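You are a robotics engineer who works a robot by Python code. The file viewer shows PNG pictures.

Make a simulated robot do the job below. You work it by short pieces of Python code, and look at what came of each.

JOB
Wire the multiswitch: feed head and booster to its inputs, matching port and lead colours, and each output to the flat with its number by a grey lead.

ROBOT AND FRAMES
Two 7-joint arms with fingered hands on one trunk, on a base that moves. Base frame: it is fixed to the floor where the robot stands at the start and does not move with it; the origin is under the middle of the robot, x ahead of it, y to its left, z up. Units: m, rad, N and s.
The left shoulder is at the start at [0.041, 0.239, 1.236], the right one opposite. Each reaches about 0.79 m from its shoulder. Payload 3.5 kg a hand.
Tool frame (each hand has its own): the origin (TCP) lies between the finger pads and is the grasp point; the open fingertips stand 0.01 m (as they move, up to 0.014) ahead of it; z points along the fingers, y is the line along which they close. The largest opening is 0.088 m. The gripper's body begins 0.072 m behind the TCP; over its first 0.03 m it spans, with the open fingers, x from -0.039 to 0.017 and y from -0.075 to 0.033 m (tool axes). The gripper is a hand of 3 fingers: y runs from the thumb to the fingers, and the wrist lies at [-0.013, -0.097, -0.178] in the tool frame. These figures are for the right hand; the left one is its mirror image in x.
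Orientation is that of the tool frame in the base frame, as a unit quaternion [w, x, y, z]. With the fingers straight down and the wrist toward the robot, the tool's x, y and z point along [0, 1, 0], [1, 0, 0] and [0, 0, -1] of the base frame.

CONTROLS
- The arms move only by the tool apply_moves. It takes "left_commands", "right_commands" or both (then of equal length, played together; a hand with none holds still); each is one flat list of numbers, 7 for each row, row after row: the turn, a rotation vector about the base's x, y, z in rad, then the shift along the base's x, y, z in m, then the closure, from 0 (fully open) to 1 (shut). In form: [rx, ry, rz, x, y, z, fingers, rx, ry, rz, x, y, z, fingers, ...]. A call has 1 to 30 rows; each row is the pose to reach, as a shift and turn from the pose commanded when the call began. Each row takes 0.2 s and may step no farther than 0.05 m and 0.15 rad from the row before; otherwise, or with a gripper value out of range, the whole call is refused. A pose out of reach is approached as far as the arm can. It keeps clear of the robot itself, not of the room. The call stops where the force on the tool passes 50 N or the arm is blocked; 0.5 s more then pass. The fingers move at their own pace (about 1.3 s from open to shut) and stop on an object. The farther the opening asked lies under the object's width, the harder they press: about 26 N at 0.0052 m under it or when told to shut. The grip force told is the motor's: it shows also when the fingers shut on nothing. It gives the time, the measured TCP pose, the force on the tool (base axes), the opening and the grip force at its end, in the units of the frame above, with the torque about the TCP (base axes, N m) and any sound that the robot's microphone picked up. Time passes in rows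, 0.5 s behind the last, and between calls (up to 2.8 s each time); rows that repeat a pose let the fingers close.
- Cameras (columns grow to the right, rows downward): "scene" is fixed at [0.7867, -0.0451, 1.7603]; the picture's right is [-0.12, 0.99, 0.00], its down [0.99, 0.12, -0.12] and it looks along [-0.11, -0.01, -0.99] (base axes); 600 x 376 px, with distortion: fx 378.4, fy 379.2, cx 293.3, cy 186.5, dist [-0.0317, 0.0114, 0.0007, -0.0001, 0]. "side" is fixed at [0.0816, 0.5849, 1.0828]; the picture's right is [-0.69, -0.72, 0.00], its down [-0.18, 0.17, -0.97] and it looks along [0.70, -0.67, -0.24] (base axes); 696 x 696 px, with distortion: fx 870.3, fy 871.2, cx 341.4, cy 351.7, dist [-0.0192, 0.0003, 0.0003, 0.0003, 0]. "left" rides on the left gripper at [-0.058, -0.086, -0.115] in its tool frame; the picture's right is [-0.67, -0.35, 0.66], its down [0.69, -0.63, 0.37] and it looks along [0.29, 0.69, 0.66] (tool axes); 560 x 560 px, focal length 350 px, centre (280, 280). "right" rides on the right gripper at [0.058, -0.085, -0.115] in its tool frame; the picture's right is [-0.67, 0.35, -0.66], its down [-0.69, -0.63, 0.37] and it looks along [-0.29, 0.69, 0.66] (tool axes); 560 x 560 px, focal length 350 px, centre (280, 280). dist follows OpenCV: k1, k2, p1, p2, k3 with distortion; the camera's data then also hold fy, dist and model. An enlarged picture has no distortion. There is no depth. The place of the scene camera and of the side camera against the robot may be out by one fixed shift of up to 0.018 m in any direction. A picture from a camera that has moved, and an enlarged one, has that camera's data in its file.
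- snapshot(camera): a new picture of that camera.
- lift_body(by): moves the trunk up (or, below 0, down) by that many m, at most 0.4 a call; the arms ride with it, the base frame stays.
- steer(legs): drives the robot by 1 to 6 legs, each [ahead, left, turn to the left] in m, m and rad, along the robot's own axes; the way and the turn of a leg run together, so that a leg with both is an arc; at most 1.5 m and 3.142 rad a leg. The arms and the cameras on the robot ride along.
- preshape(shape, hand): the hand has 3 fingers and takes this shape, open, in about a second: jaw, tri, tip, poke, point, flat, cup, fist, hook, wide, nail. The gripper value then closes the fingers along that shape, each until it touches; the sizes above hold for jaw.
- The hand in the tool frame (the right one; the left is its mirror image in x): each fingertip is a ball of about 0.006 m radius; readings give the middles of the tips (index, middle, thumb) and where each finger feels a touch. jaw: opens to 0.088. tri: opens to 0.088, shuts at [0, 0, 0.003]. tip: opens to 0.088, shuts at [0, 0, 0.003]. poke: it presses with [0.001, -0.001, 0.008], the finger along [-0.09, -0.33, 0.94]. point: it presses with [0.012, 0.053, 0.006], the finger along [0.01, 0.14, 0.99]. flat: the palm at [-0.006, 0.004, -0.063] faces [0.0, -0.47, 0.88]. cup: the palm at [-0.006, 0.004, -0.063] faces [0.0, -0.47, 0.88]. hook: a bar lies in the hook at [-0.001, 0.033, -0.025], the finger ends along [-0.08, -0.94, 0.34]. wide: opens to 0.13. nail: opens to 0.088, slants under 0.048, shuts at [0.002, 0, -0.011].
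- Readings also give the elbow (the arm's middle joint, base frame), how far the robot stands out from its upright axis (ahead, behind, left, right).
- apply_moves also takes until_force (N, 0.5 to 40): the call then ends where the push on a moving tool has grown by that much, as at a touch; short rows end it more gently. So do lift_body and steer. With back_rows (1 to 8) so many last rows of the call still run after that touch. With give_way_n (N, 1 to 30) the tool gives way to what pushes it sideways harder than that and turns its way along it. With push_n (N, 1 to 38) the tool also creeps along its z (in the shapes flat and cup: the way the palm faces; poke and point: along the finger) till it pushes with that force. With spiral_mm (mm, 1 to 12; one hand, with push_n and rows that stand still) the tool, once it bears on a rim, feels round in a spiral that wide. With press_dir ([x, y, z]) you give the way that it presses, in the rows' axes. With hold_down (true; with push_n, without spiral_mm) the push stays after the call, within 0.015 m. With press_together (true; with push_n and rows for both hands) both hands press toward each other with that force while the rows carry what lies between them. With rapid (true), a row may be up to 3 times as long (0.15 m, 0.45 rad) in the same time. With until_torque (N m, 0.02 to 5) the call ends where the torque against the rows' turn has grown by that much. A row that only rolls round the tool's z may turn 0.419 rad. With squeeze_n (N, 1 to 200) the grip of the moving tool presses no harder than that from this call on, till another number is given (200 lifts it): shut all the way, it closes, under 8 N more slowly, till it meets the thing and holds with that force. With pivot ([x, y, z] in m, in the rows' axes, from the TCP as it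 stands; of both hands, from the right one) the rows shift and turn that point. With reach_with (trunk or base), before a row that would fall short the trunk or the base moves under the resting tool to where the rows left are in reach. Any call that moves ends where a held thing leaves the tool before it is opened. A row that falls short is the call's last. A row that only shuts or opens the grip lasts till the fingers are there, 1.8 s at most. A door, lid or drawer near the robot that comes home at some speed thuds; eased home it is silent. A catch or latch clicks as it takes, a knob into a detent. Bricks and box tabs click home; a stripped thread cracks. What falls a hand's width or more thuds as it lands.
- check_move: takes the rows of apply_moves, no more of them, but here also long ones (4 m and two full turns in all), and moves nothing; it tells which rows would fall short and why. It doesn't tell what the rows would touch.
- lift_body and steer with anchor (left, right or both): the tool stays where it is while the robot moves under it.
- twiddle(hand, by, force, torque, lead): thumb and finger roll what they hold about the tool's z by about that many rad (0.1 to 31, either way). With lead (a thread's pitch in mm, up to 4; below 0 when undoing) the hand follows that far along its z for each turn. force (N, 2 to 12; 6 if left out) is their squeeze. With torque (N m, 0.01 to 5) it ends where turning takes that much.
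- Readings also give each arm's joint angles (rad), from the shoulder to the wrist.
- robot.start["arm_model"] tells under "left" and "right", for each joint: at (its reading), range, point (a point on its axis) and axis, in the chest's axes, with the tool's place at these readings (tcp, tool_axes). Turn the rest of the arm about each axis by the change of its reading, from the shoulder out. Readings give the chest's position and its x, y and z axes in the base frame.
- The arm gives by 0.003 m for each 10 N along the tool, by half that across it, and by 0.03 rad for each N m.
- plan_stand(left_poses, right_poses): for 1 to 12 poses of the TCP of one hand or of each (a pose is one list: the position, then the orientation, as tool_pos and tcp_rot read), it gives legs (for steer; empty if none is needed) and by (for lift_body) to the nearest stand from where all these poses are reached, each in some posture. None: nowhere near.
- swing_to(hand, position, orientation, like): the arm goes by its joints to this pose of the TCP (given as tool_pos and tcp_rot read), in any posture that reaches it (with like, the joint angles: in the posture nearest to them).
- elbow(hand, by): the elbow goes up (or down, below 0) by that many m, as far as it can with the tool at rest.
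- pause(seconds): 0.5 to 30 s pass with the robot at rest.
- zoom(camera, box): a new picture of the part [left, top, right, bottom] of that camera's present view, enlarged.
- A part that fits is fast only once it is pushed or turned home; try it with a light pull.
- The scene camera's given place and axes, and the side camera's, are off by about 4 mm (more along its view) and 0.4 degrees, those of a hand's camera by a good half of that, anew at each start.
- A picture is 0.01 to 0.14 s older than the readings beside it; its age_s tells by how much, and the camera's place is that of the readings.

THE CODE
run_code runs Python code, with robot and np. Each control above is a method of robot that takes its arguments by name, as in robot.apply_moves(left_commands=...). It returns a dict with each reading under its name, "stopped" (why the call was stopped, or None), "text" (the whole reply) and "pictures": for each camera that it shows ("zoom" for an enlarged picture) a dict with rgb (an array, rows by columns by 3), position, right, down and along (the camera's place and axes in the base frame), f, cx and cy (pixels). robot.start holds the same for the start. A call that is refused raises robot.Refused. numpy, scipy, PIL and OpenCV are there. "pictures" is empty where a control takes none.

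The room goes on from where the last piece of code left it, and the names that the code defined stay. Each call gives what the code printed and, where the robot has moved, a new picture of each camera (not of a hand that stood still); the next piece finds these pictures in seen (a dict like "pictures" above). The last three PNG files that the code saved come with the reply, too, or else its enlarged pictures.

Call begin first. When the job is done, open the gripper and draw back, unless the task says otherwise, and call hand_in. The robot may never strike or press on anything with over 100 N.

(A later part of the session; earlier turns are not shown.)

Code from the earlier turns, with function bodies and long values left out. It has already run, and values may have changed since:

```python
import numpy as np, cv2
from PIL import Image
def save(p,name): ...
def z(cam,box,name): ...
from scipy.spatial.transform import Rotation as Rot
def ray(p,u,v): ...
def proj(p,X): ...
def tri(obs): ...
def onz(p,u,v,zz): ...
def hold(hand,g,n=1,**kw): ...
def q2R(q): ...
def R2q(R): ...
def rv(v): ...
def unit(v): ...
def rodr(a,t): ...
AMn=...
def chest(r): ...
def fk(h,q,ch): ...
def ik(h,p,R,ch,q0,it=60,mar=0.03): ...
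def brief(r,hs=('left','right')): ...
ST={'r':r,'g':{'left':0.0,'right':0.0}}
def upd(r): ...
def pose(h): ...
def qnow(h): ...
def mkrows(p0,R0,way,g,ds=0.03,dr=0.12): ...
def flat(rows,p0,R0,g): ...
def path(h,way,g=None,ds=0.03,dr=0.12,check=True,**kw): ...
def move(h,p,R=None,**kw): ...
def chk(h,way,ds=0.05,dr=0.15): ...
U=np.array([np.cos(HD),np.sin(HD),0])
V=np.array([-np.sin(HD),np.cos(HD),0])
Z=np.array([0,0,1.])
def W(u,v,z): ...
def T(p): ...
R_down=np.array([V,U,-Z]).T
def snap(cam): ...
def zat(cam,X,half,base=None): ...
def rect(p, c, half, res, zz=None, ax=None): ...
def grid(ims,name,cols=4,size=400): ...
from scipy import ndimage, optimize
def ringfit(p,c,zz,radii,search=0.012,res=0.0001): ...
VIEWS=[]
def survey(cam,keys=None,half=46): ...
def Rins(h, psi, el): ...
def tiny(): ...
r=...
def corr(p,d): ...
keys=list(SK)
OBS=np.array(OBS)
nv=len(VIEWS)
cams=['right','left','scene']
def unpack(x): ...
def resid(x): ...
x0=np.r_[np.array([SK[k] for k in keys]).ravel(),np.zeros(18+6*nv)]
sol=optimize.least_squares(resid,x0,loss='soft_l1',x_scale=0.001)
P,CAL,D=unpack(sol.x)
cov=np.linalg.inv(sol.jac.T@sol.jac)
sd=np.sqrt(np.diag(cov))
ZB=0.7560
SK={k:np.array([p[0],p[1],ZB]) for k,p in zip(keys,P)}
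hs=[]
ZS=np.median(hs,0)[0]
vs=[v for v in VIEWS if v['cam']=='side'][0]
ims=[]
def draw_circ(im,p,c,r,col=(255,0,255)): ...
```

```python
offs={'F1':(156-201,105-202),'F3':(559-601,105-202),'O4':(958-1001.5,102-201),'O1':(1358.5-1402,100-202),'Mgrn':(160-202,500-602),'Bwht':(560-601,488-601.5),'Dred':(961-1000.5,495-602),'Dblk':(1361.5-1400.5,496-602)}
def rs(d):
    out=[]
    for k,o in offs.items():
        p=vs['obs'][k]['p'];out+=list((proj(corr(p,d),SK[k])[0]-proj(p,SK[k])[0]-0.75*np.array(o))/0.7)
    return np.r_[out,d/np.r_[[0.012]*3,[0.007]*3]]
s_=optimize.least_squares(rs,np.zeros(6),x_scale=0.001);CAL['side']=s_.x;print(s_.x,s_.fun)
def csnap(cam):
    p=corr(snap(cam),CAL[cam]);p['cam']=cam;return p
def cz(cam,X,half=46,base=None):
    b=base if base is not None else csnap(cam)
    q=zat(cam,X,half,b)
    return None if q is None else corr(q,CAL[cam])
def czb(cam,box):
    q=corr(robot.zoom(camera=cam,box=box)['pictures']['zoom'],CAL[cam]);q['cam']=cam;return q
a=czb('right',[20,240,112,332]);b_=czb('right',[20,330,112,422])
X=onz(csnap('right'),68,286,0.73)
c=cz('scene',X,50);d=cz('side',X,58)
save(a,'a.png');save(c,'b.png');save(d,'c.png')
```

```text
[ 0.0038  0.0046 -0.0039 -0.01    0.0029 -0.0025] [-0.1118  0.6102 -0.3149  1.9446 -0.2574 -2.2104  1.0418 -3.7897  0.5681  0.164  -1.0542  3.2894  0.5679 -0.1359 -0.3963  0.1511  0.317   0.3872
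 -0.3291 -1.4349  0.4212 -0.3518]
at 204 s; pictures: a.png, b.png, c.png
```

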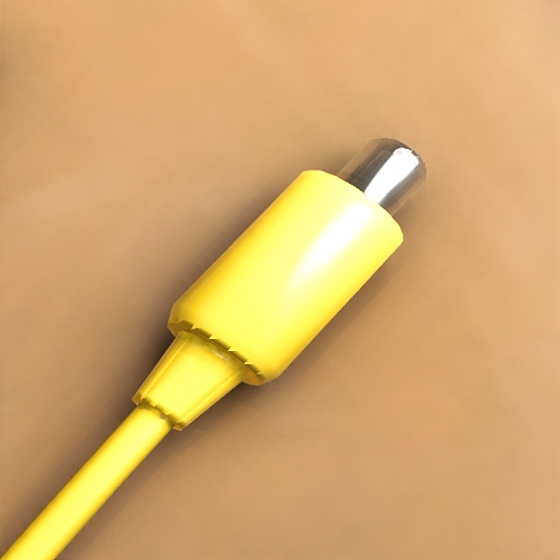

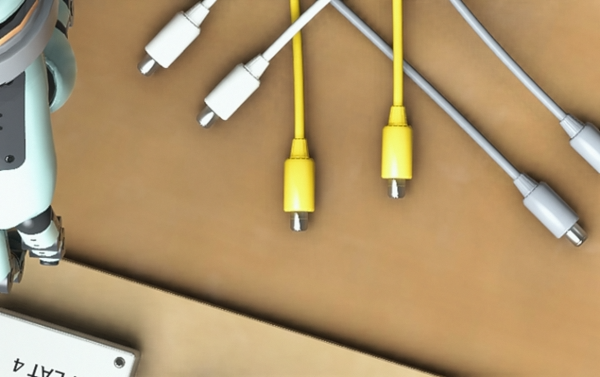

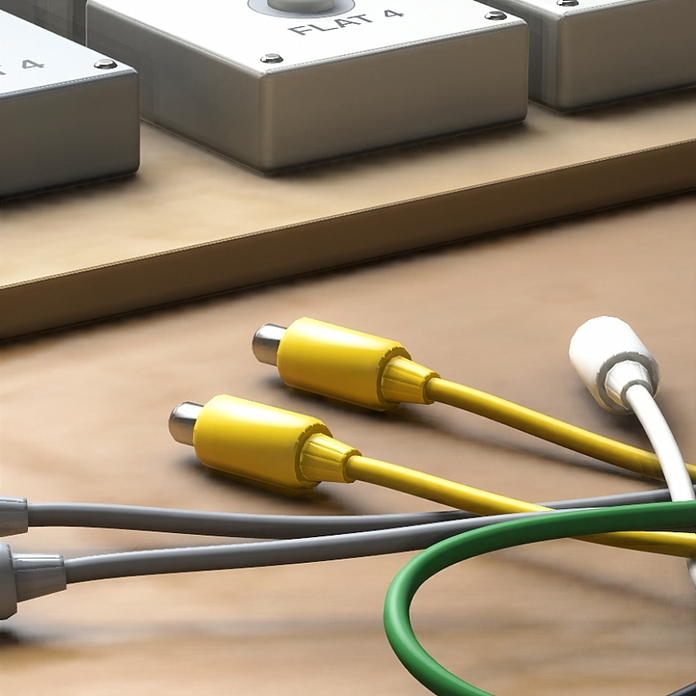

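```python
pts={'tip':[(a,404,153),(c,299,231),(d,262,342)],'front':[(a,358,203),(c,299,211),(d,296,349)],'back':[(a,216,350),(c,299,159),(d,394,378)],'relief':[(a,158,413),(c,299,139),(d,432,388)]}
Q={}
for k,o in pts.items():
    X,e=tri(o);Q[k]=X;print(k,T(X),e)
print([np.linalg.norm(Q[i]-Q[j]) for i,j in [('tip','front'),('front','back'),('back','relief')]])
dep=(Q['front']-a['position'])@a['along'];print('mm/px',dep/a['f']*1000,'dia',np.hypot(300-403,172-240)*dep/a['f'],'pin',np.hypot(370-424,140-177)*dep/a['f'])
dep=(Q['front']-d['position'])@d['along'];print(dep/d['f']*1000, 72*dep/d['f'])
# board edge and table
print(onz(d,262,172,0.734), )
rr=csnap('right');ll=csnap('left');sc=csnap('scene');sd_=csnap('side')
print('table corner',tri([(sc,444,171),(sd_,82,671)]))
```

```text
tip [0.77   0.0377 0.7269] [0.0006, 0.0001, 0.0006]
front [0.7616 0.0351 0.7274] [0.0007, 0.0004, 0.0004]
back [0.7389 0.028  0.727 ] [0.0008, 0.0003, 0.0006]
relief [0.7302 0.0252 0.727 ] [0.0007, 0.0002, 0.0005]
[np.float64(0.008783000434073152), np.float64(0.023771190567354647), np.float64(0.009204057580327326)]
mm/px 0.1246723501933748 dia 0.015387315813793854 pin 0.008161040997215898
0.1964797670306638 0.014146543226207793
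[ 0.8245 -0.1622  0.734 ]
table corner (array([0.5668, 0.3546, 0.7209]), [0.0008, 0.0008])
at 206 s; pictures: none, as the robot has not moved
```

```python
ZT=0.7197
R=rv(V*0.45)@R_down
r=move('right',W(0.60,0.02,0.90),R);brief(r,['right'])
b=csnap('right')
print(proj(b,W(0.6,0.08,0.73)))
HEAP=[]
for X in [W(0.58,0.04,0.735),W(0.62,0.11,0.735),W(0.56,0.14,0.735),W(0.64,0.04,0.735)]:
    q=cz('right',X,80,b);HEAP.append(q)
grid([rect(q,X,0.06,0.00015) for q,X in zip(HEAP,[W(0.58,0.04,0.735),W(0.62,0.11,0.735),W(0.56,0.14,0.735),W(0.64,0.04,0.735)])],'a.png',2,700)
```

```text
stopped: None | base [0.218, 0.0637, -0.187] chest [0.2096, 0.0729, 1.2334] out [0.47, 0.261, 0.539, 0.412]
  right [0.5962, -0.0887, 0.9002] [-0.169, 0.749, 0.624, -0.144] F [0.3, 0.0, -0.3] w 0.0876 0.1 elbow [0.4013, -0.3121, 1.0357] q [0.733, 0.517, -0.798, 1.873, 1.489, -2.222, 1.864]
[[128.8262 279.854 ]]
at 210 s; pictures: scene, right, side, a.png
```

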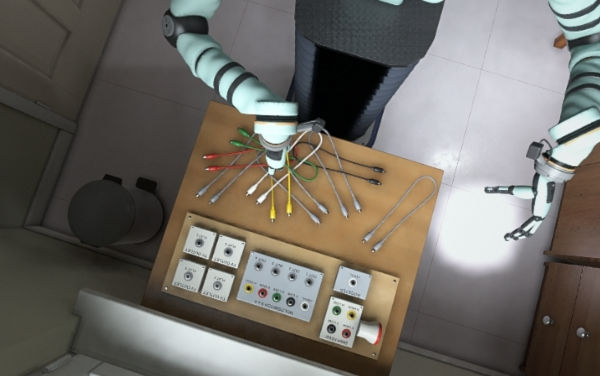

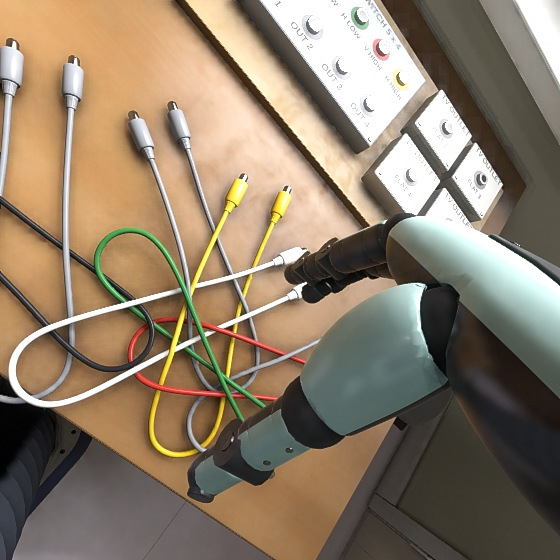

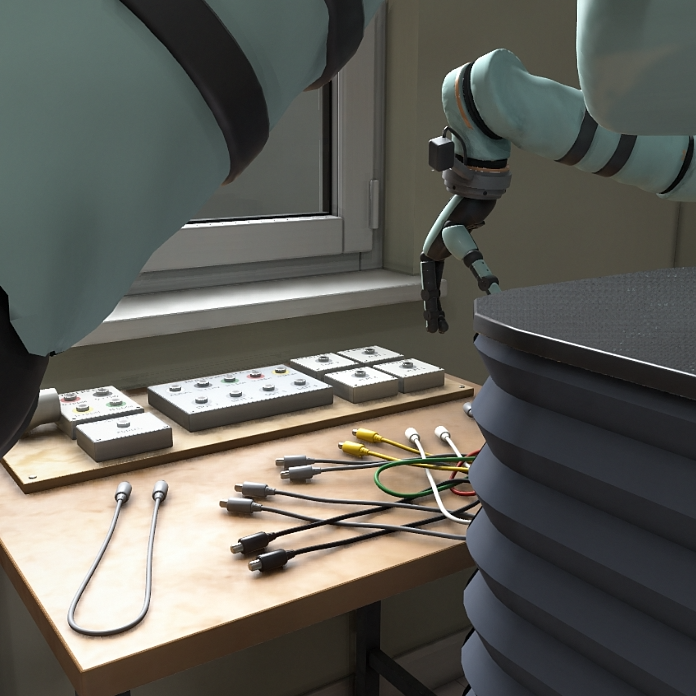

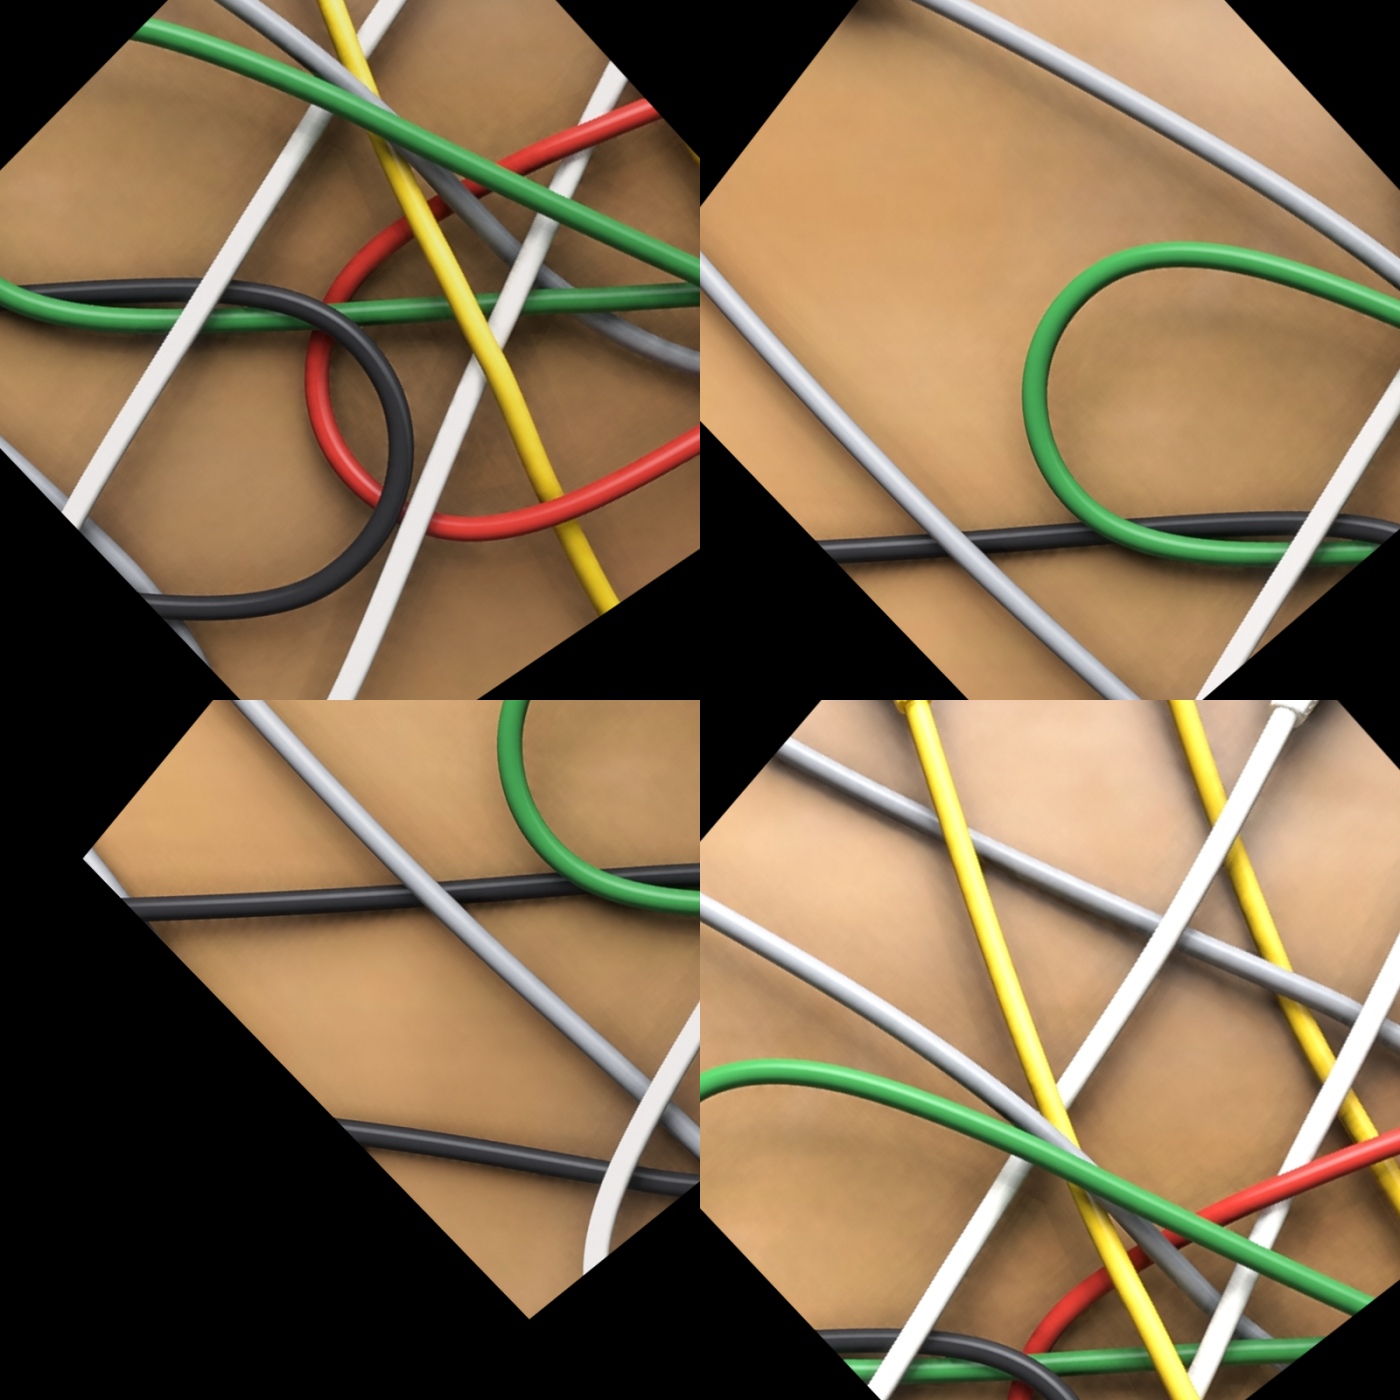

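```python
r=move('right',W(0.62,-0.22,0.98),Rins('right',0.9,0.9))
r=upd(robot.lift_body(by=-0.10,anchor='both'));brief(r);print(r['chest axes'],r['trunk travel left (down, up)'],T(r['chest position']))
PROF=[(0.0012,0.0085,0.0041,0.0041),(0.0100,0.0320,0.0075,0.0075),(0.0340,0.0420,0.0047,0.0034)]
LC=0.021  # tip to middle of body
def sil(cam_pos,C,A):
    # C: body middle (N,3), A: axis toward pin (N,3); silhouette points and 3D normals
    d=C-cam_pos;d/=np.linalg.norm(d,axis=1,keepdims=True)
    n=np.cross(A,d);n/=np.linalg.norm(n,axis=1,keepdims=True);m=np.cross(n,A) # m: away from camera, across the axis
    S_=[];Rr=[];TH=[];KIND=[]
    for (s0,s1,r0,r1),k in zip(PROF,(8,16,6)):
        for t in np.linspace(0,1,k):
            for th in (0,np.pi): S_.append(s0+(s1-s0)*t);Rr.append(r0+(r1-r0)*t);TH.append(th);KIND.append(0)
    for s,rr,k,ths in [(0.0,0.0033,1,np.linspace(0.5,np.pi-0.5,7)),(0.009,0.007,1,[0.15,0.3,0.45,0.6,0.75,np.pi-0.75,np.pi-0.6,np.pi-0.45,np.pi-0.3,np.pi-0.15]),(0.033,0.007,-1,[0.15,0.3,0.45,0.6,0.75,np.pi-0.75,np.pi-0.6,np.pi-0.45,np.pi-0.3,np.pi-0.15])]:
        for th in ths: S_.append(s);Rr.append(rr);TH.append(th);KIND.append(k)
    S_,Rr,TH,KIND=map(np.array,(S_,Rr,TH,KIND))
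    sg=np.sign((A*d).sum(1))[:,None]*KIND[None]  # rim half that forms the outline
    sg=np.where(sg==0,1,-sg)
    rad=np.cos(TH)[None,:,None]*n[:,None]+(np.sin(TH)[None]*sg)[...,None]*m[:,None]
    X=C[:,None]+(LC-S_)[None,:,None]*A[:,None]+Rr[None,:,None]*rad
    tan=np.where(KIND[None,:,None]==0,A[:,None],np.cross(A[:,None],rad))
    return X,tan
def prepg(p,C):
    mmpx=((C-p['position'])@p['along'])/p['f'];out=[]
    im=np.sqrt(p['rgb'].astype(np.float32)/255)*255
    for sig in (0.0006,0.0002):
        s=max(sig/mmpx,0.8);b=cv2.GaussianBlur(im,(0,0),s)
        out.append((cv2.Sobel(b,cv2.CV_32F,1,0)/8*s,cv2.Sobel(b,cv2.CV_32F,0,1)/8*s))
    return out
def pscore(p,G,C,A):
    X,tan=sil(p['position'],C,A);N,M,_=X.shape
    uv=proj(p,X.reshape(-1,3));t=proj(p,(X+tan*0.0005).reshape(-1,3))-uv;t/=np.linalg.norm(t,axis=1,keepdims=True)+1e-9
    uv=uv.reshape(N,M,2).astype(np.float32);t=t.reshape(N,M,2)
    gx=cv2.remap(G[0],uv[...,0],uv[...,1],cv2.INTER_LINEAR);gy=cv2.remap(G[1],uv[...,0],uv[...,1],cv2.INTER_LINEAR)
    gn=np.linalg.norm(gx*t[...,1:]-gy*t[...,:1],axis=2);gt=np.linalg.norm(gx*t[...,:1]+gy*t[...,1:],axis=2)
    return np.tanh(np.maximum(gn-2*gt,0)/12).mean(1)
def fitplug(views,C0,A0,sp=0.003,sa=0.2,lying=False,seed=0,N=1500):
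    rng=np.random.default_rng(seed);views=[v for v in views if v is not None]
    G=[prepg(p,C0) for p in views];A0=unit(A0)
    e1=unit(np.cross(Z,A0)) if abs(A0[2])<0.9 else unit(np.cross(U,A0));e2=np.cross(A0,e1)
    sd0=np.array([sp,sp,0.0002 if lying else sp,sa,0.01 if lying else sa])
    def dec(x):
        A=A0+x[:,3:4]*e1+x[:,4:5]*e2;return C0+x[:,:3],A/np.linalg.norm(A,axis=1,keepdims=True)
    def ev(x,l):
        C,A=dec(x);return sum(pscore(p,g[l],C,A) for p,g in zip(views,G))/len(views)-0.004*((x/sd0)**2).sum(1)
    x=rng.normal(size=(N*3,5))*sd0;s=ev(x,0);st=np.minimum(sd0,[0.001,0.001,0.001,0.06,0.06])
    for it in range(9):
        l=0 if it<3 else 1
        el=x[np.argsort(-s)[:(60 if it<5 else 20)]]
        x=np.vstack([el,el[rng.integers(len(el),size=N//2)]+rng.normal(size=(N//2,5))*st]);s=ev(x,l);st=st*0.72
    C,A=dec(x[np.argmax(s)][None])
    return C[0],A[0],[round(float(pscore(p,g[1],C,A)[0]),2) for p,g in zip(views,G)]
def overlay(p,C,A,half=0.035,extra=None):
    im=p['rgb'].copy();X,_=sil(p['position'],C[None],A[None])
    u,v=proj(p,C)[0];hp=half*p['f']/((C-p['position'])@p['along']);k=250/hp
    M=np.array([[k,0,250-k*u],[0,k,250-k*v]]);im=cv2.warpAffine(im,M,(500,500),flags=cv2.INTER_CUBIC)
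    for a,b in proj(p,X[0]): cv2.circle(im,(int(round((a-u)*k+250)),int(round((b-v)*k+250))),1,(255,0,255),-1)
    if extra is not None:
        for a,b in proj(p,extra): cv2.circle(im,(int(round((a-u)*k+250)),int(round((b-v)*k+250))),2,(0,255,255),-1)
    return im
def hdir(deg): return np.cos(np.radians(deg))*U+np.sin(np.radians(deg))*V
def head(A): return np.degrees(np.arctan2(A@V,A@U))
sc=csnap('scene');ims=[]
for px,hd in [((378,169.5),100),((375,182),100),((368.5,236.5),-25),((378,246),-25)]:
    C0=onz(sc,*px,ZT+0.0075);vw=[cz('scene',C0,50,sc),cz('side',C0,58)]
    C,A,s=fitplug(vw,C0,hdir(hd),lying=True);print(T(C),head(A),s);ims+=[overlay(p,C,A) for p in vw]
grid(ims,'a.png')
```

```text
stopped: None | base [0.218, 0.0637, -0.185] chest [0.2391, 0.0664, 1.1327] out [0.47, 0.261, 0.587, 0.591]
  left [0.6953, 0.3605, 1.004] [0.283, 0.486, 0.809, -0.17] F [0.9, 0.0, 0.7] w 0.0799 0.0 elbow [0.3465, 0.5649, 0.9987] q [-0.11, 1.072, 0.571, 2.4, 1.45, -1.541, 1.848]
  right [0.5728, -0.3308, 0.9815] [-0.118, 0.882, 0.336, 0.308] F [0.2, -0.1, -0.4] w 0.0876 0.1 elbow [0.1736, -0.445, 1.0001] q [-0.07, 1.103, 0.38, 2.482, 1.281, -1.515, 2.007]
[[0.9713, -0.1774, -0.1584], [0.1796, 0.9837, -0.0001], [0.1559, -0.0284, 0.9874]] [-0.209, 0.246] [0.2232 0.1084 1.1327]
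[0.5464 0.2732 0.7274] 93.91036000563642 [0.41, 0.44]
[0.5822 0.2712 0.7275] 89.34016240785351 [0.41, 0.54]
[0.7311 0.2958 0.7271] -26.440259162681794 [0.43, 0.37]
[0.7481 0.3275 0.7272] -26.083155987561337 [0.44, 0.37]
at 221 s; pictures: scene, right, side, a.png
```

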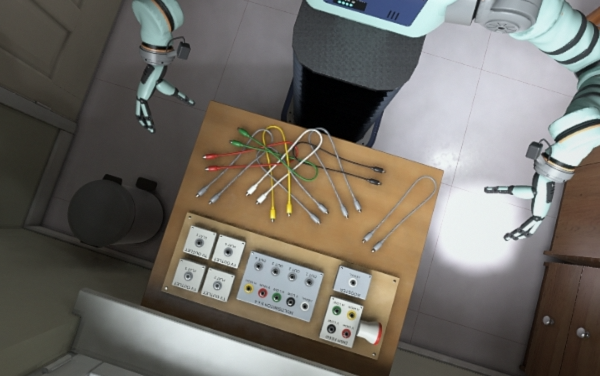

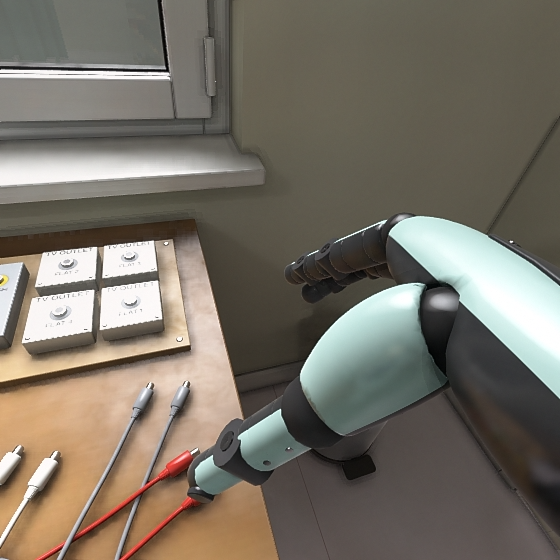

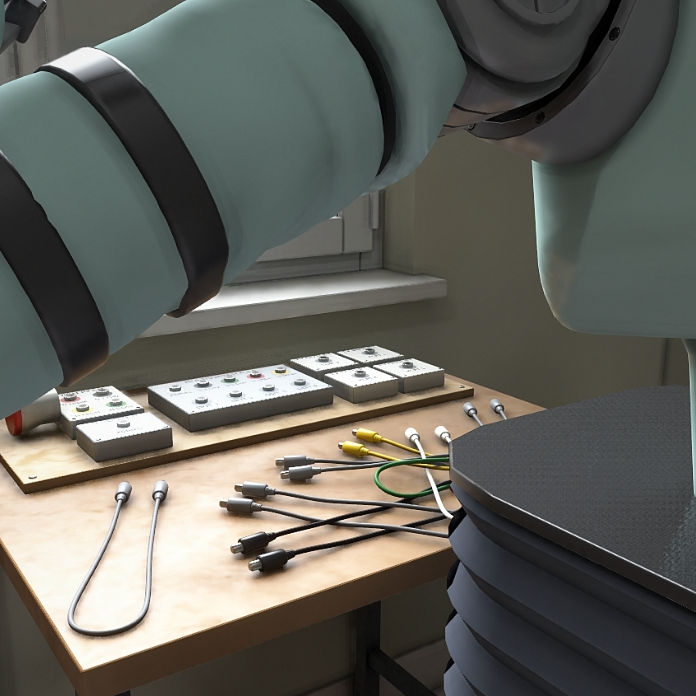

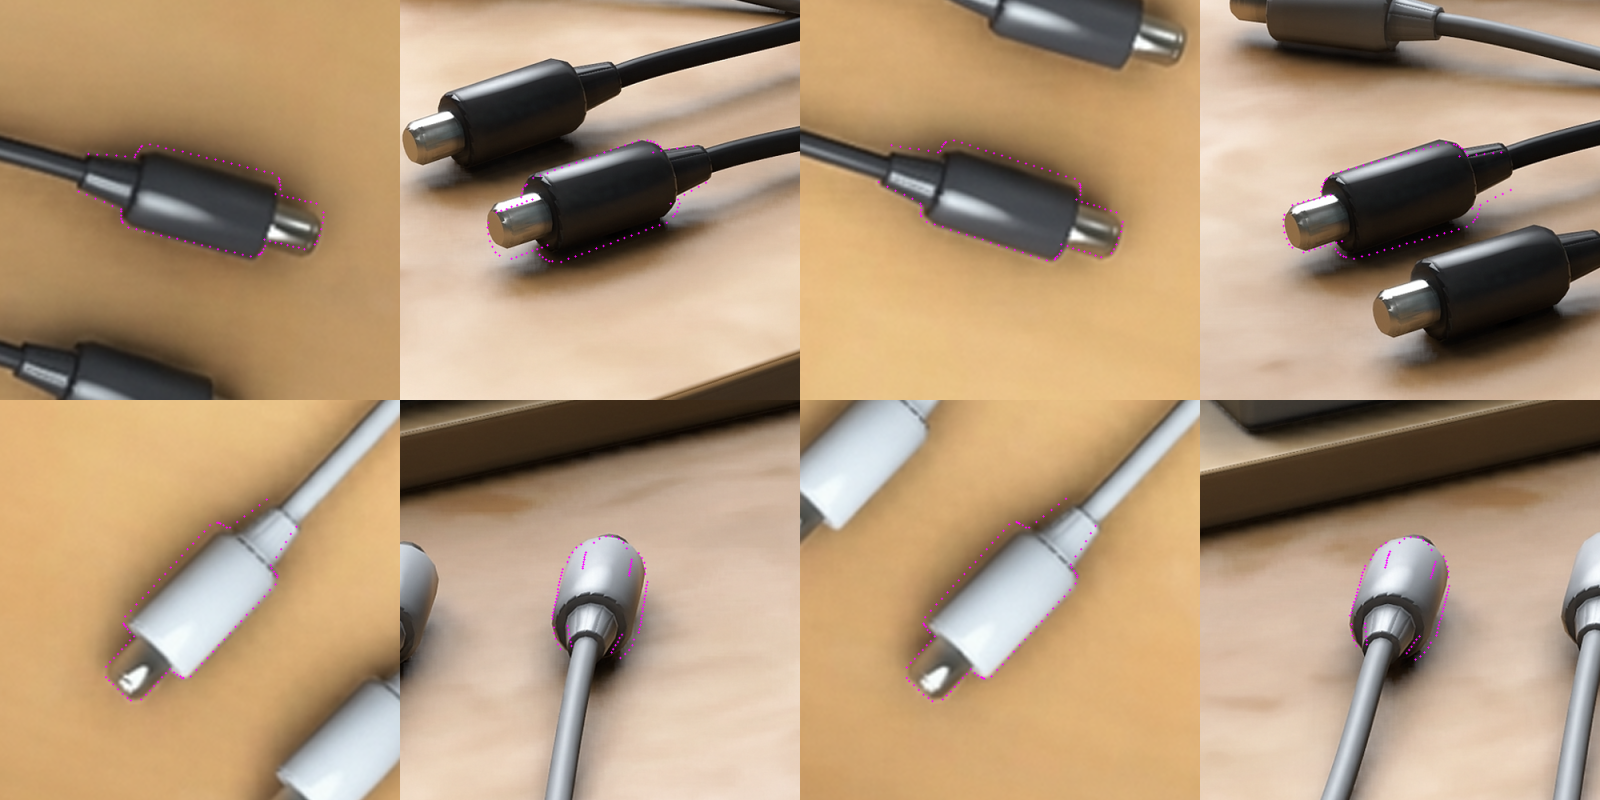

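```python
PP=dict(rp=0.0039,rb=0.0069,r1=0.0044,r2=0.0030,lp=0.009,lb=0.024,lr=0.009)
def sil(cam_pos,C,A):
    d=C-cam_pos;d/=np.linalg.norm(d,axis=1,keepdims=True)
    n=np.cross(A,d);n/=np.linalg.norm(n,axis=1,keepdims=True);m=np.cross(n,A)
    m*=np.sign((m*d).sum(1))[:,None]
    f=PP['lb']/2;L=[]
    for (s0,s1,r0,r1),k in zip([(f+PP['lp']-0.0012,f+0.001,PP['rp'],PP['rp']),(f-0.001,-f+0.001,PP['rb'],PP['rb']),(-f-0.001,-f-PP['lr']+0.0005,PP['r1'],PP['r2'])],(7,16,6)):
        for t in np.linspace(0,1,k):
            for th in (0,np.pi): L.append((s0+(s1-s0)*t,r0+(r1-r0)*t,th,0))
    e=[0.2,0.35,0.5,0.65,0.8];e=e+[np.pi-x for x in e]
    for s,rr,k,ths in [(f+PP['lp']-0.0002,PP['rp']-0.0008,1,np.linspace(0.6,np.pi-0.6,7)),(f-0.0002,PP['rb']-0.0004,1,e),(-f+0.0002,PP['rb']-0.0004,-1,e)]:
        for th in ths: L.append((s,rr,th,k))
    S_,Rr,TH,KIND=np.array(L).T
    sg=np.sign((A*d).sum(1))[:,None]*KIND[None]
    sg=np.where(sg==0,1,-sg)
    rad=np.cos(TH)[None,:,None]*n[:,None]+(np.sin(TH)[None]*sg)[...,None]*m[:,None]
    X=C[:,None]+S_[None,:,None]*A[:,None]+Rr[None,:,None]*rad
    tan=np.where(KIND[None,:,None]==0,A[:,None],np.cross(A[:,None],rad))
    return X,tan
data=[]
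for px,hd in [((378,169.5),95),((375,182),92),((368.5,236.5),-25)]:
    C0=onz(sc,*px,ZT+0.007);vw=[cz('scene',C0,50,sc),cz('side',C0,58)]
    C,A,s=fitplug(vw,C0,hdir(hd),lying=True);data.append([vw,C,A]);print(T(C),head(A),s)
C,A,s=fitplug([a,c,d] if 0 else [a],(Q['front']+Q['back'])/2,Q['front']-Q['back'],lying=True);data.append([[a],C,A]);print(s)
Gs=[[prepg(p,C) for p in vw] for vw,C,A in data]
def tot(): return sum(pscore(p,g[1],C[None],A[None])[0] for (vw,C,A),G in zip(data,Gs) for p,g in zip(vw,G))
for rep in range(2):
    for k in PP:
        best=max([(PP.update({k:v}) or tot(),v) for v in PP[k]+np.linspace(-0.0008,0.0008,17)]);PP[k]=round(best[1],5)
    for dd in data: dd[1],dd[2],s=fitplug(dd[0],dd[1],dd[2],sp=0.001,sa=0.05);print(T(dd[1]),T(dd[2]),s)
    print(PP)
grid([overlay(p,C,A) for vw,C,A in data for p in vw],'a.png')
```

```text
[0.5471 0.2735 0.7268] 91.79560290146426 [0.6, 0.35]
[0.5827 0.2716 0.7265] 90.48487316163668 [0.62, 0.28]
[0.7315 0.2961 0.727 ] -27.424396749586574 [0.56, 0.51]
[0.69]
[0.5473 0.2729 0.7279] [-0.0253  0.9997  0.0023] [0.57, 0.67]
[0.583  0.2711 0.7282] [-0.017   0.9989 -0.0427] [0.63, 0.74]
[0.7314 0.2961 0.7272] [ 0.8878 -0.4602 -0.0028] [0.59, 0.51]
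[0.7505 0.0318 0.7274] [0.9546 0.2978 0.0054] [0.71]
{'rp': np.float64(0.0039), 'rb': np.float64(0.0069), 'r1': np.float64(0.0042), 'r2': np.float64(0.003), 'lp': np.float64(0.0091), 'lb': np.float64(0.024), 'lr': np.float64(0.0082)}
[0.5473 0.2729 0.7279] [-0.0228  0.9997  0.0037] [0.57, 0.71]
[0.583  0.2711 0.7282] [-0.0089  0.999  -0.0441] [0.62, 0.78]
[0.7314 0.296  0.7274] [ 0.8897 -0.4565 -0.0066] [0.57, 0.55]
[0.7504 0.0318 0.728 ] [0.9541 0.299  0.0157] [0.71]
{'rp': np.float64(0.0038), 'rb': np.float64(0.0069), 'r1': np.float64(0.0043), 'r2': np.float64(0.0034), 'lp': np.float64(0.0091), 'lb': np.float64(0.0239), 'lr': np.float64(0.0082)}
at 225 s; pictures: a.png
```

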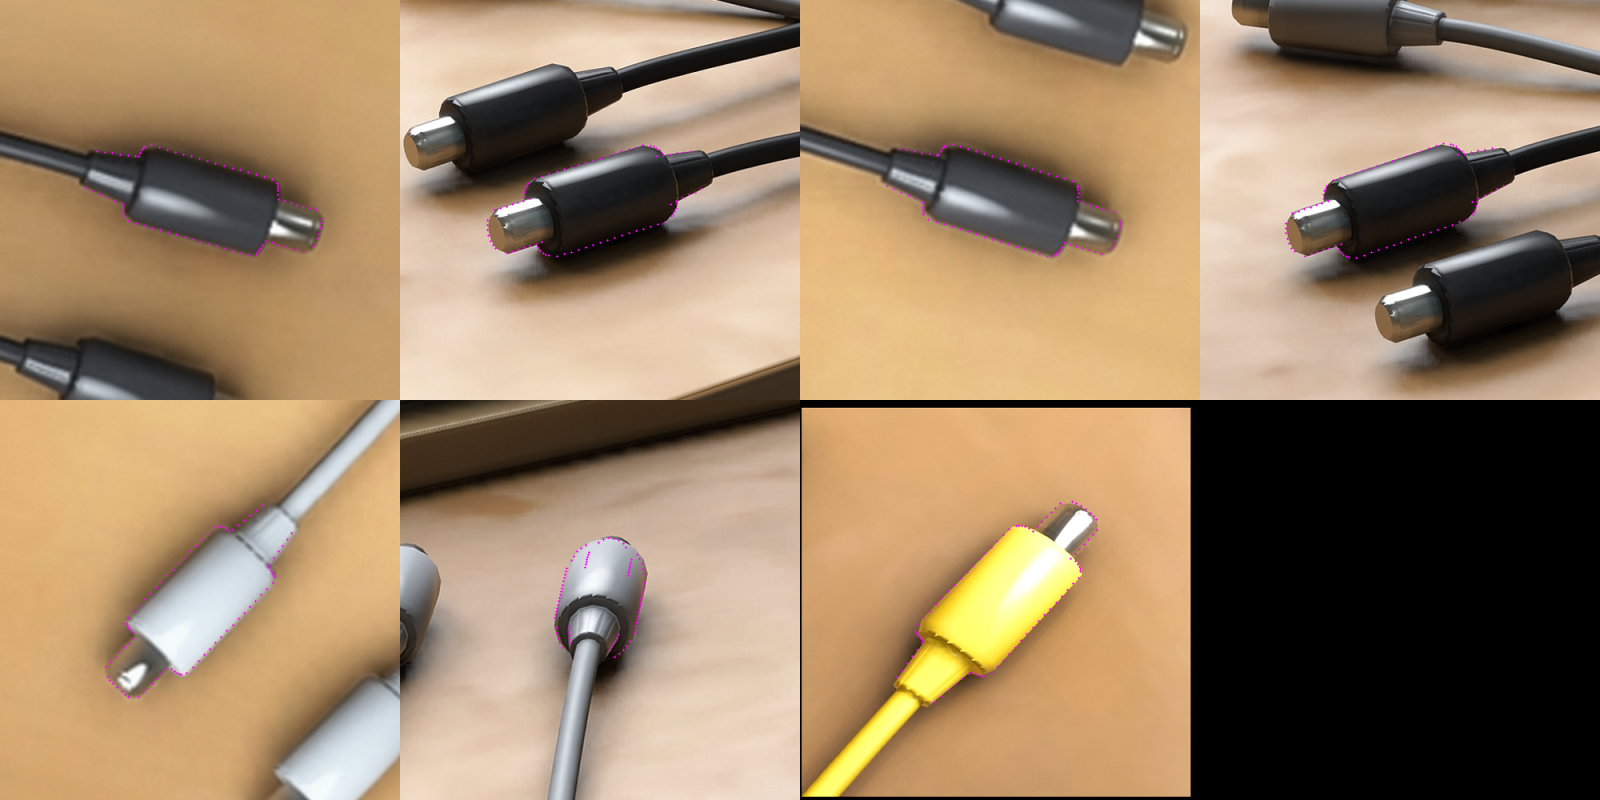

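```python
PP=dict(rp=0.0039,rb=0.00695,r1=0.0043,r2=0.0032,lp=0.009,lb=0.024,lr=0.0083);ZT=0.7205;ZP=0.7275
def sgn(h): return 1 if h=='left' else -1
def Rgr(h,a,t,roll=0):
    a=unit([a[0],a[1],0]);x_=sgn(h)*(np.cos(t)*a+np.sin(t)*Z);z_=np.sin(t)*a-np.cos(t)*Z
    return rv(a*roll)@np.array([x_,np.cross(z_,x_),z_]).T
def tips(h):
    p,R=pose(h);return p+np.array(ST['r'][h+'_fingertips'])@R.T
def grip(h,g,n=2,**kw):
    ST['g'][h]=g;return upd(hold(h,g,n,**kw))
upd(robot.preshape(shape='tri',hand='left'));upd(robot.preshape(shape='tri',hand='right'))
grip('left',0.68);grip('right',0.68)
print(ST['r']['left_fingertips'],ST['r']['left_gripper_width'])
Cb,Ab=data[1][1],data[1][2]
Rg=Rgr('left',Ab,np.radians(27))
GC=np.array([0,0,0.003])
pg=np.r_[Cb[:2],ZT+0.0095]-Rg@GC
way=[(W(0.60,0.30,0.88),Rg),(pg+0.03*Z,Rg)]
print(chk('left',way)['text'])
r=path('left',way);brief(r,['left']);print(T(tips('left')))
vl=cz('left',Cb,70);vs_=cz('side',Cb+0.015*Z,58)
C,A,s=fitplug([vl],Cb,Ab,lying=True);print(T(C),head(A),s)
grid([overlay(vl,Cb,Ab,0.05,tips('left')),overlay(vs_,Cb,Ab,0.05,tips('left'))],'a.png',2,600)
```

```text
[[-0.0063, 0.0201, 0.0034], [0.0066, 0.0197, 0.0031], [-0.0002, -0.0215, 0.0017]] 0.028
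left hand would fall short: row 1, 2 (row 1: joint 1, 2 at its end (1 is at the shoulder); short by 0.047 m and 0.279 rad; another posture of the arm reaches the last pose; with reach_with the robot looks for a place from which the rows are in reach)
left fingertips at the last pose, as now bent (base frame): [[0.641, 0.154, 0.756], [0.643, 0.165, 0.763], [0.602, 0.166, 0.761]]
off by 0.1599 0.279
stopped: None | base [0.218, 0.0637, -0.185] chest [0.2406, 0.0655, 1.133] out [0.45, 0.261, 0.496, 0.592]
  left [0.6567, 0.2264, 0.9041] [-0.056, 0.713, 0.691, 0.106] F [-0.9, -0.2, 0.3] w 0.028 0.0 elbow [0.5509, 0.4388, 1.2413] q [-1.162, 2.56, 1.084, 2.402, 1.26, -1.62, 2.391]
[[0.6261 0.3385 0.9007]
 [0.6238 0.3508 0.9039]
 [0.5841 0.3381 0.901 ]]
Traceback (most recent call last):
  File "code21", line 22, in <module>
    C,A,s=fitplug([vl],Cb,Ab,lying=True);print(T(C),head(A),s)
          ~~~~~~~^^^^^^^^^^^^^^^^^^^^^^^
  File "code19", line 46, in fitplug
    x=rng.normal(size=(N*3,5))*sd0;s=ev(x,0);st=np.minimum(sd0,[0.001,0.001,0.001,0.06,0.06])
                                     ~~^^^^^
  File "code19", line 45, in ev
    C,A=dec(x);return sum(pscore(p,g[l],C,A) for p,g in zip(views,G))/len(views)-0.004*((x/sd0)**2).sum(1)
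                      ~~~~~~~~~~~~~~~~~~~~~~~~~~~~~~~~~~~~~~~~~~~~~~~^~~~~~~~~~~
ZeroDivisionError: division by zero
at 235 s; pictures: scene, right, left, side, 360_zoom.png
```

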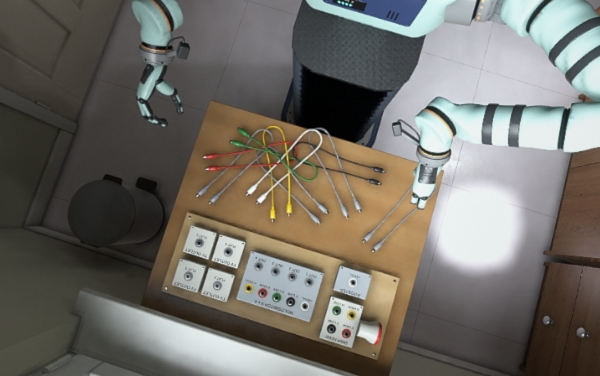

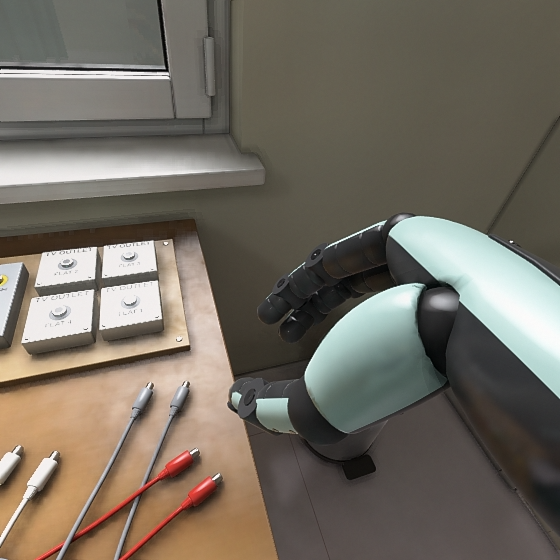

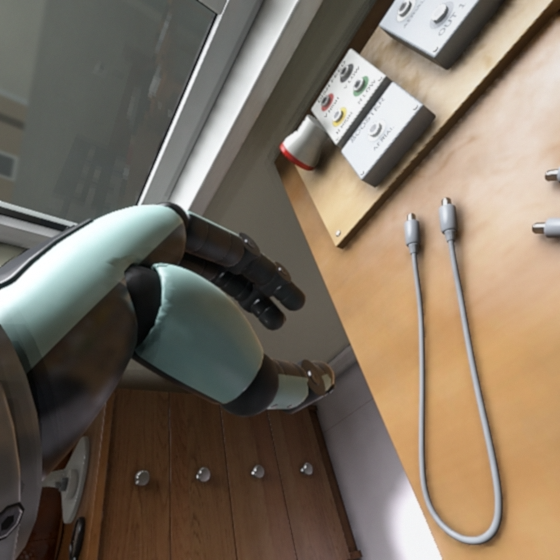

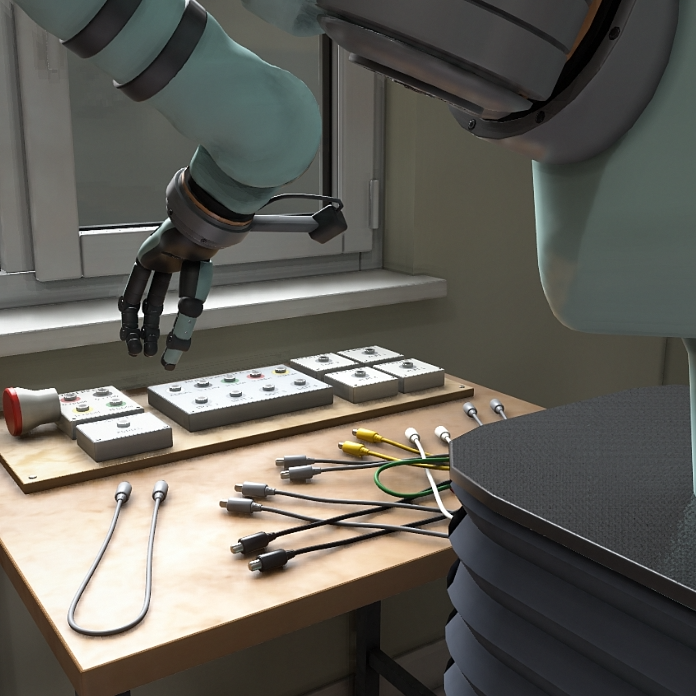

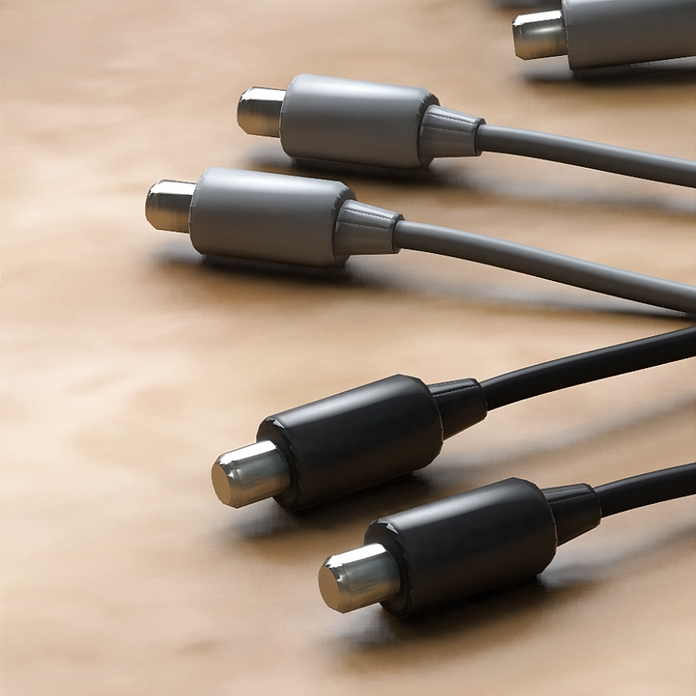

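```python
def postures(h,p,R,ch=None,n=40,seed=0):
    ch=ch or chest(ST['r']);rng=np.random.default_rng(seed);m=AMn[h];out=[]
    for i in range(n):
        q0=np.array([rng.uniform(-0.3,1.4),rng.uniform(0,1.4),rng.uniform(-1.2,0.8),rng.uniform(0.8,2.2),rng.uniform(-2.5,2.5),rng.uniform(-2.5,2.5),rng.uniform(-2.5,2.5)])
        q,e=ik(h,p,R,ch,q0)
        if e<1e-3:
            P=fk(h,q,ch)[2];mar=np.minimum(q-m['rng'][:,0],m['rng'][:,1]-q)
            cost=np.sum(np.maximum(0,0.7-mar)**2)*3+30*max(0,0.97-P[3,2])**2*10+0.3*(q[1]-0.7)**2+0.1*(q[2]+0.3)**2
            out.append((cost,q,T(P[3])))
    out.sort(key=lambda x:x[0]);return out
_path=path
def path(h,way,**kw):
    way=[(np.array(p,float),R) for p,R in way]
    if kw.pop('check',True):
        c=chk(h,way)['text']
        if not c.startswith('every row'): raise RuntimeError(c)
    return _path(h,way,**kw)
for nm,p,R in [('pick',pg+0.08*Z,Rg),('ins',SK['Dblk']+0.02*Z,Rins('left',-0.3,0.47)),('ins2',SK['Mblk']+0.02*Z,Rins('left',-0.3,0.47))]:
    print(nm)
    for c,q,e in postures('left',p,R)[:8]: print(round(c,2),q,e)
```

```text
pick
2.17 [ 1.0829  0.7509 -1.4179  2.2802  1.548  -2.7444  2.6564] [0.5155 0.4841 1.0051]
2.31 [ 1.1564  0.7588 -1.49    2.2807  2.4383  2.6666 -2.718 ] [0.5263 0.4805 1.0219]
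2.38 [ 1.0283  0.7411 -1.3643  2.2793  1.559  -2.8059  2.6536] [0.5071 0.4857 0.9924]
2.47 [ 1.0064  0.7364 -1.3429  2.279   1.5642 -2.8315  2.6533] [0.5035 0.4862 0.9873]
2.48 [ 1.0054  0.7362 -1.3419  2.279   1.5641 -2.8323  2.6529] [0.5033 0.4862 0.9871]
2.67 [ 2.0782  0.365  -2.3776  2.2582 -2.6859  1.5549 -1.2284] [0.5732 0.3011 1.2315]
2.68 [ 2.0314  0.4146 -2.3349  2.2605 -2.7334  1.6295 -1.3048] [0.5773 0.3184 1.2223]
2.68 [ 2.0219  0.4242 -2.3262  2.261  -2.7433  1.6443 -1.3202] [0.578  0.3218 1.2204]
ins
ins2
at 235 s; pictures: none, as the robot has not moved
```

```python
CH={-0.1:chest(ST['r'])}
r=upd(robot.lift_body(by=0.10,anchor='both'));brief(r);CH[0.0]=chest(r)
r=upd(robot.lift_body(by=0.10,anchor='both'));brief(r);CH[0.1]=chest(r)
for d,c in CH.items(): print(d,T(c[0]),np.arcsin(-c[1][2,0]))
p=W(0.62,0.36,0.90);R=rv(Z*-0.3)@R_down
ps=postures('left',p,R)
for c,q,e in ps[:4]: print(round(c,2),q,e)
```

```text
stopped: None | base [0.218, 0.0637, -0.185] chest [0.2407, 0.0655, 1.133] out [0.45, 0.261, 0.497, 0.592]
  left [0.655, 0.2265, 0.9057] [-0.056, 0.713, 0.691, 0.106] F [0.4, 0.0, -0.7] w 0.028 0.1 elbow [0.5481, 0.438, 1.2392] q [-1.161, 2.559, 1.084, 2.403, 1.264, -1.62, 2.391]
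  right [0.5727, -0.3313, 0.98] [-0.118, 0.883, 0.334, 0.309] F [0.5, -0.3, 0.2] w 0.0275 0.2 elbow [0.173, -0.4475, 0.9997] q [-0.072, 1.1, 0.38, 2.484, 1.278, -1.515, 2.005]
stopped: None | base [0.218, 0.0637, -0.185] chest [0.2407, 0.0655, 1.133] out [0.45, 0.261, 0.497, 0.592]
  left [0.6551, 0.2266, 0.9057] [-0.056, 0.713, 0.691, 0.106] F [0.0, -0.1, 0.4] w 0.028 0.1 elbow [0.5481, 0.438, 1.2392] q [-1.161, 2.559, 1.084, 2.403, 1.264, -1.62, 2.391]
  right [0.5727, -0.3313, 0.98] [-0.118, 0.883, 0.334, 0.309] F [-0.2, -0.4, 0.0] w 0.0275 0.0 elbow [0.173, -0.4475, 0.9997] q [-0.072, 1.1, 0.38, 2.484, 1.278, -1.515, 2.005]
-0.1 [0.2249 0.1077 1.133 ] 0.15998129801473215
0.0 [0.225  0.1078 1.133 ] 0.15998126872831664
0.1 [0.225  0.1078 1.133 ] 0.1600791886459416
0.99 [ 0.3293  0.9861 -0.1295  2.3778  1.3786 -1.7619  1.0855] [0.3469 0.5905 0.9657]
1.0 [ 0.3429  1.0583 -0.1725  2.3786  1.364  -1.6859  1.1032] [0.3482 0.6013 0.9837]
1.06 [ 0.4029  1.2375 -0.3038  2.3826  1.3212 -1.4956  1.1538] [0.3535 0.6219 1.0322]
1.07 [ 0.4162  1.2638 -0.3277  2.3835  1.3137 -1.4671  1.1622] [0.3545 0.6242 1.0398]
at 236 s; pictures: scene, side
```

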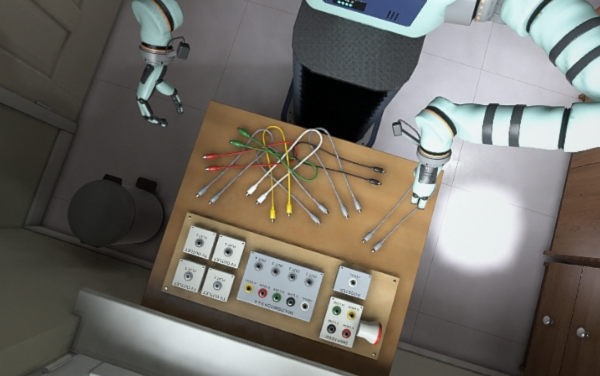

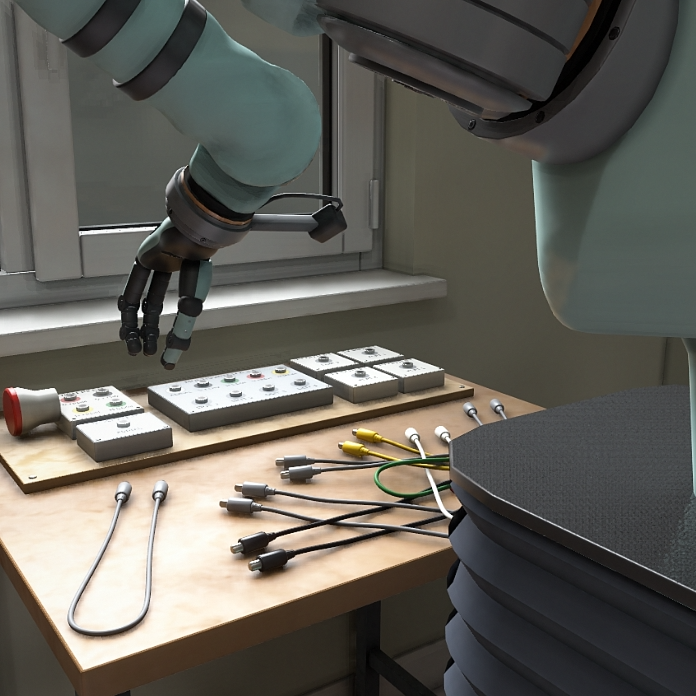

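```python
print(ST['r']['text'][-500:])
p=W(0.70,0.38,0.93);R=rv(Z*-0.3)@R_down
ps=postures('left',p,R);print(ps[0])
try:
    r=upd(robot.swing_to(hand='left',position=list(p),orientation=R2q(R),like=list(ps[0][1])));brief(r);print(r['text'][:300])
except Exception as e: print(e)
```

```text
ger_force: 0.0
right_shape: tri
right_fingertips: [[0.0075, 0.02, 0.0032], [-0.0074, 0.0203, 0.0029], [-0.0002, -0.0203, 0.002]]
right_joint angles: [-0.072, 1.1, 0.38, 2.484, 1.278, -1.515, 2.005]
right_elbow: [0.173, -0.4475, 0.9997]
trunk travel left (down, up): [-0.212, 0.243]
robot x, y, heading: [0.218, 0.0637, -0.185]
stands out: [0.45, 0.261, 0.497, 0.592]
chest position: [0.2407, 0.0655, 1.133]
chest axes: [[0.9712, -0.1773, -0.1594], [0.1796, 0.9837, 0.0006], [0.1567, -0.0292, 0.9872]]
(np.float64(0.2396137245926703), array([ 0.5692,  0.9644, -0.1551,  2.0819,  1.4775, -1.7692,  0.9449]), array([0.4046, 0.5765, 0.9827]))
stopped: None | base [0.218, 0.0637, -0.187] chest [0.2387, 0.0656, 1.134] out [0.549, 0.261, 0.555, 0.591]
  left [0.7584, 0.2481, 0.9302] [-0.002, 0.855, 0.518, 0.002] F [0.1, 1.2, 0.4] w 0.028 0.1 elbow [0.5031, 0.504, 0.9991] q [0.581, 1.019, -0.197, 2.086, 1.475, -1.712, 0.953]
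  right [0.5726, -0.3309, 0.9801] [-0.118, 0.883, 0.336, 0.307] F [-0.6, -0.2, -0.2] w 0.0276 0.0 elbow [0.1721, -0.4458, 1.0037] q [-0.073, 1.096, 0.375, 2.482, 1.271, -1.511, 2.002]
clock: 239.2
left_tool_pos: [0.7584, 0.2481, 0.9302]
left_tcp_rot: [-0.002, 0.855, 0.518, 0.002]
left_wrist_force: [0.1, 1.2, 0.4]
left_wrist_torque: [0.0, 0.0, -0.01]
left_gripper_width: 0.028
left_finger_force: 0.1
left_shape: tri
left_fingertips: [[-0.0063, 0.0201, 0.0034], [0.0066, 0.0197, 0.003
at 239 s; pictures: scene, left, side
```

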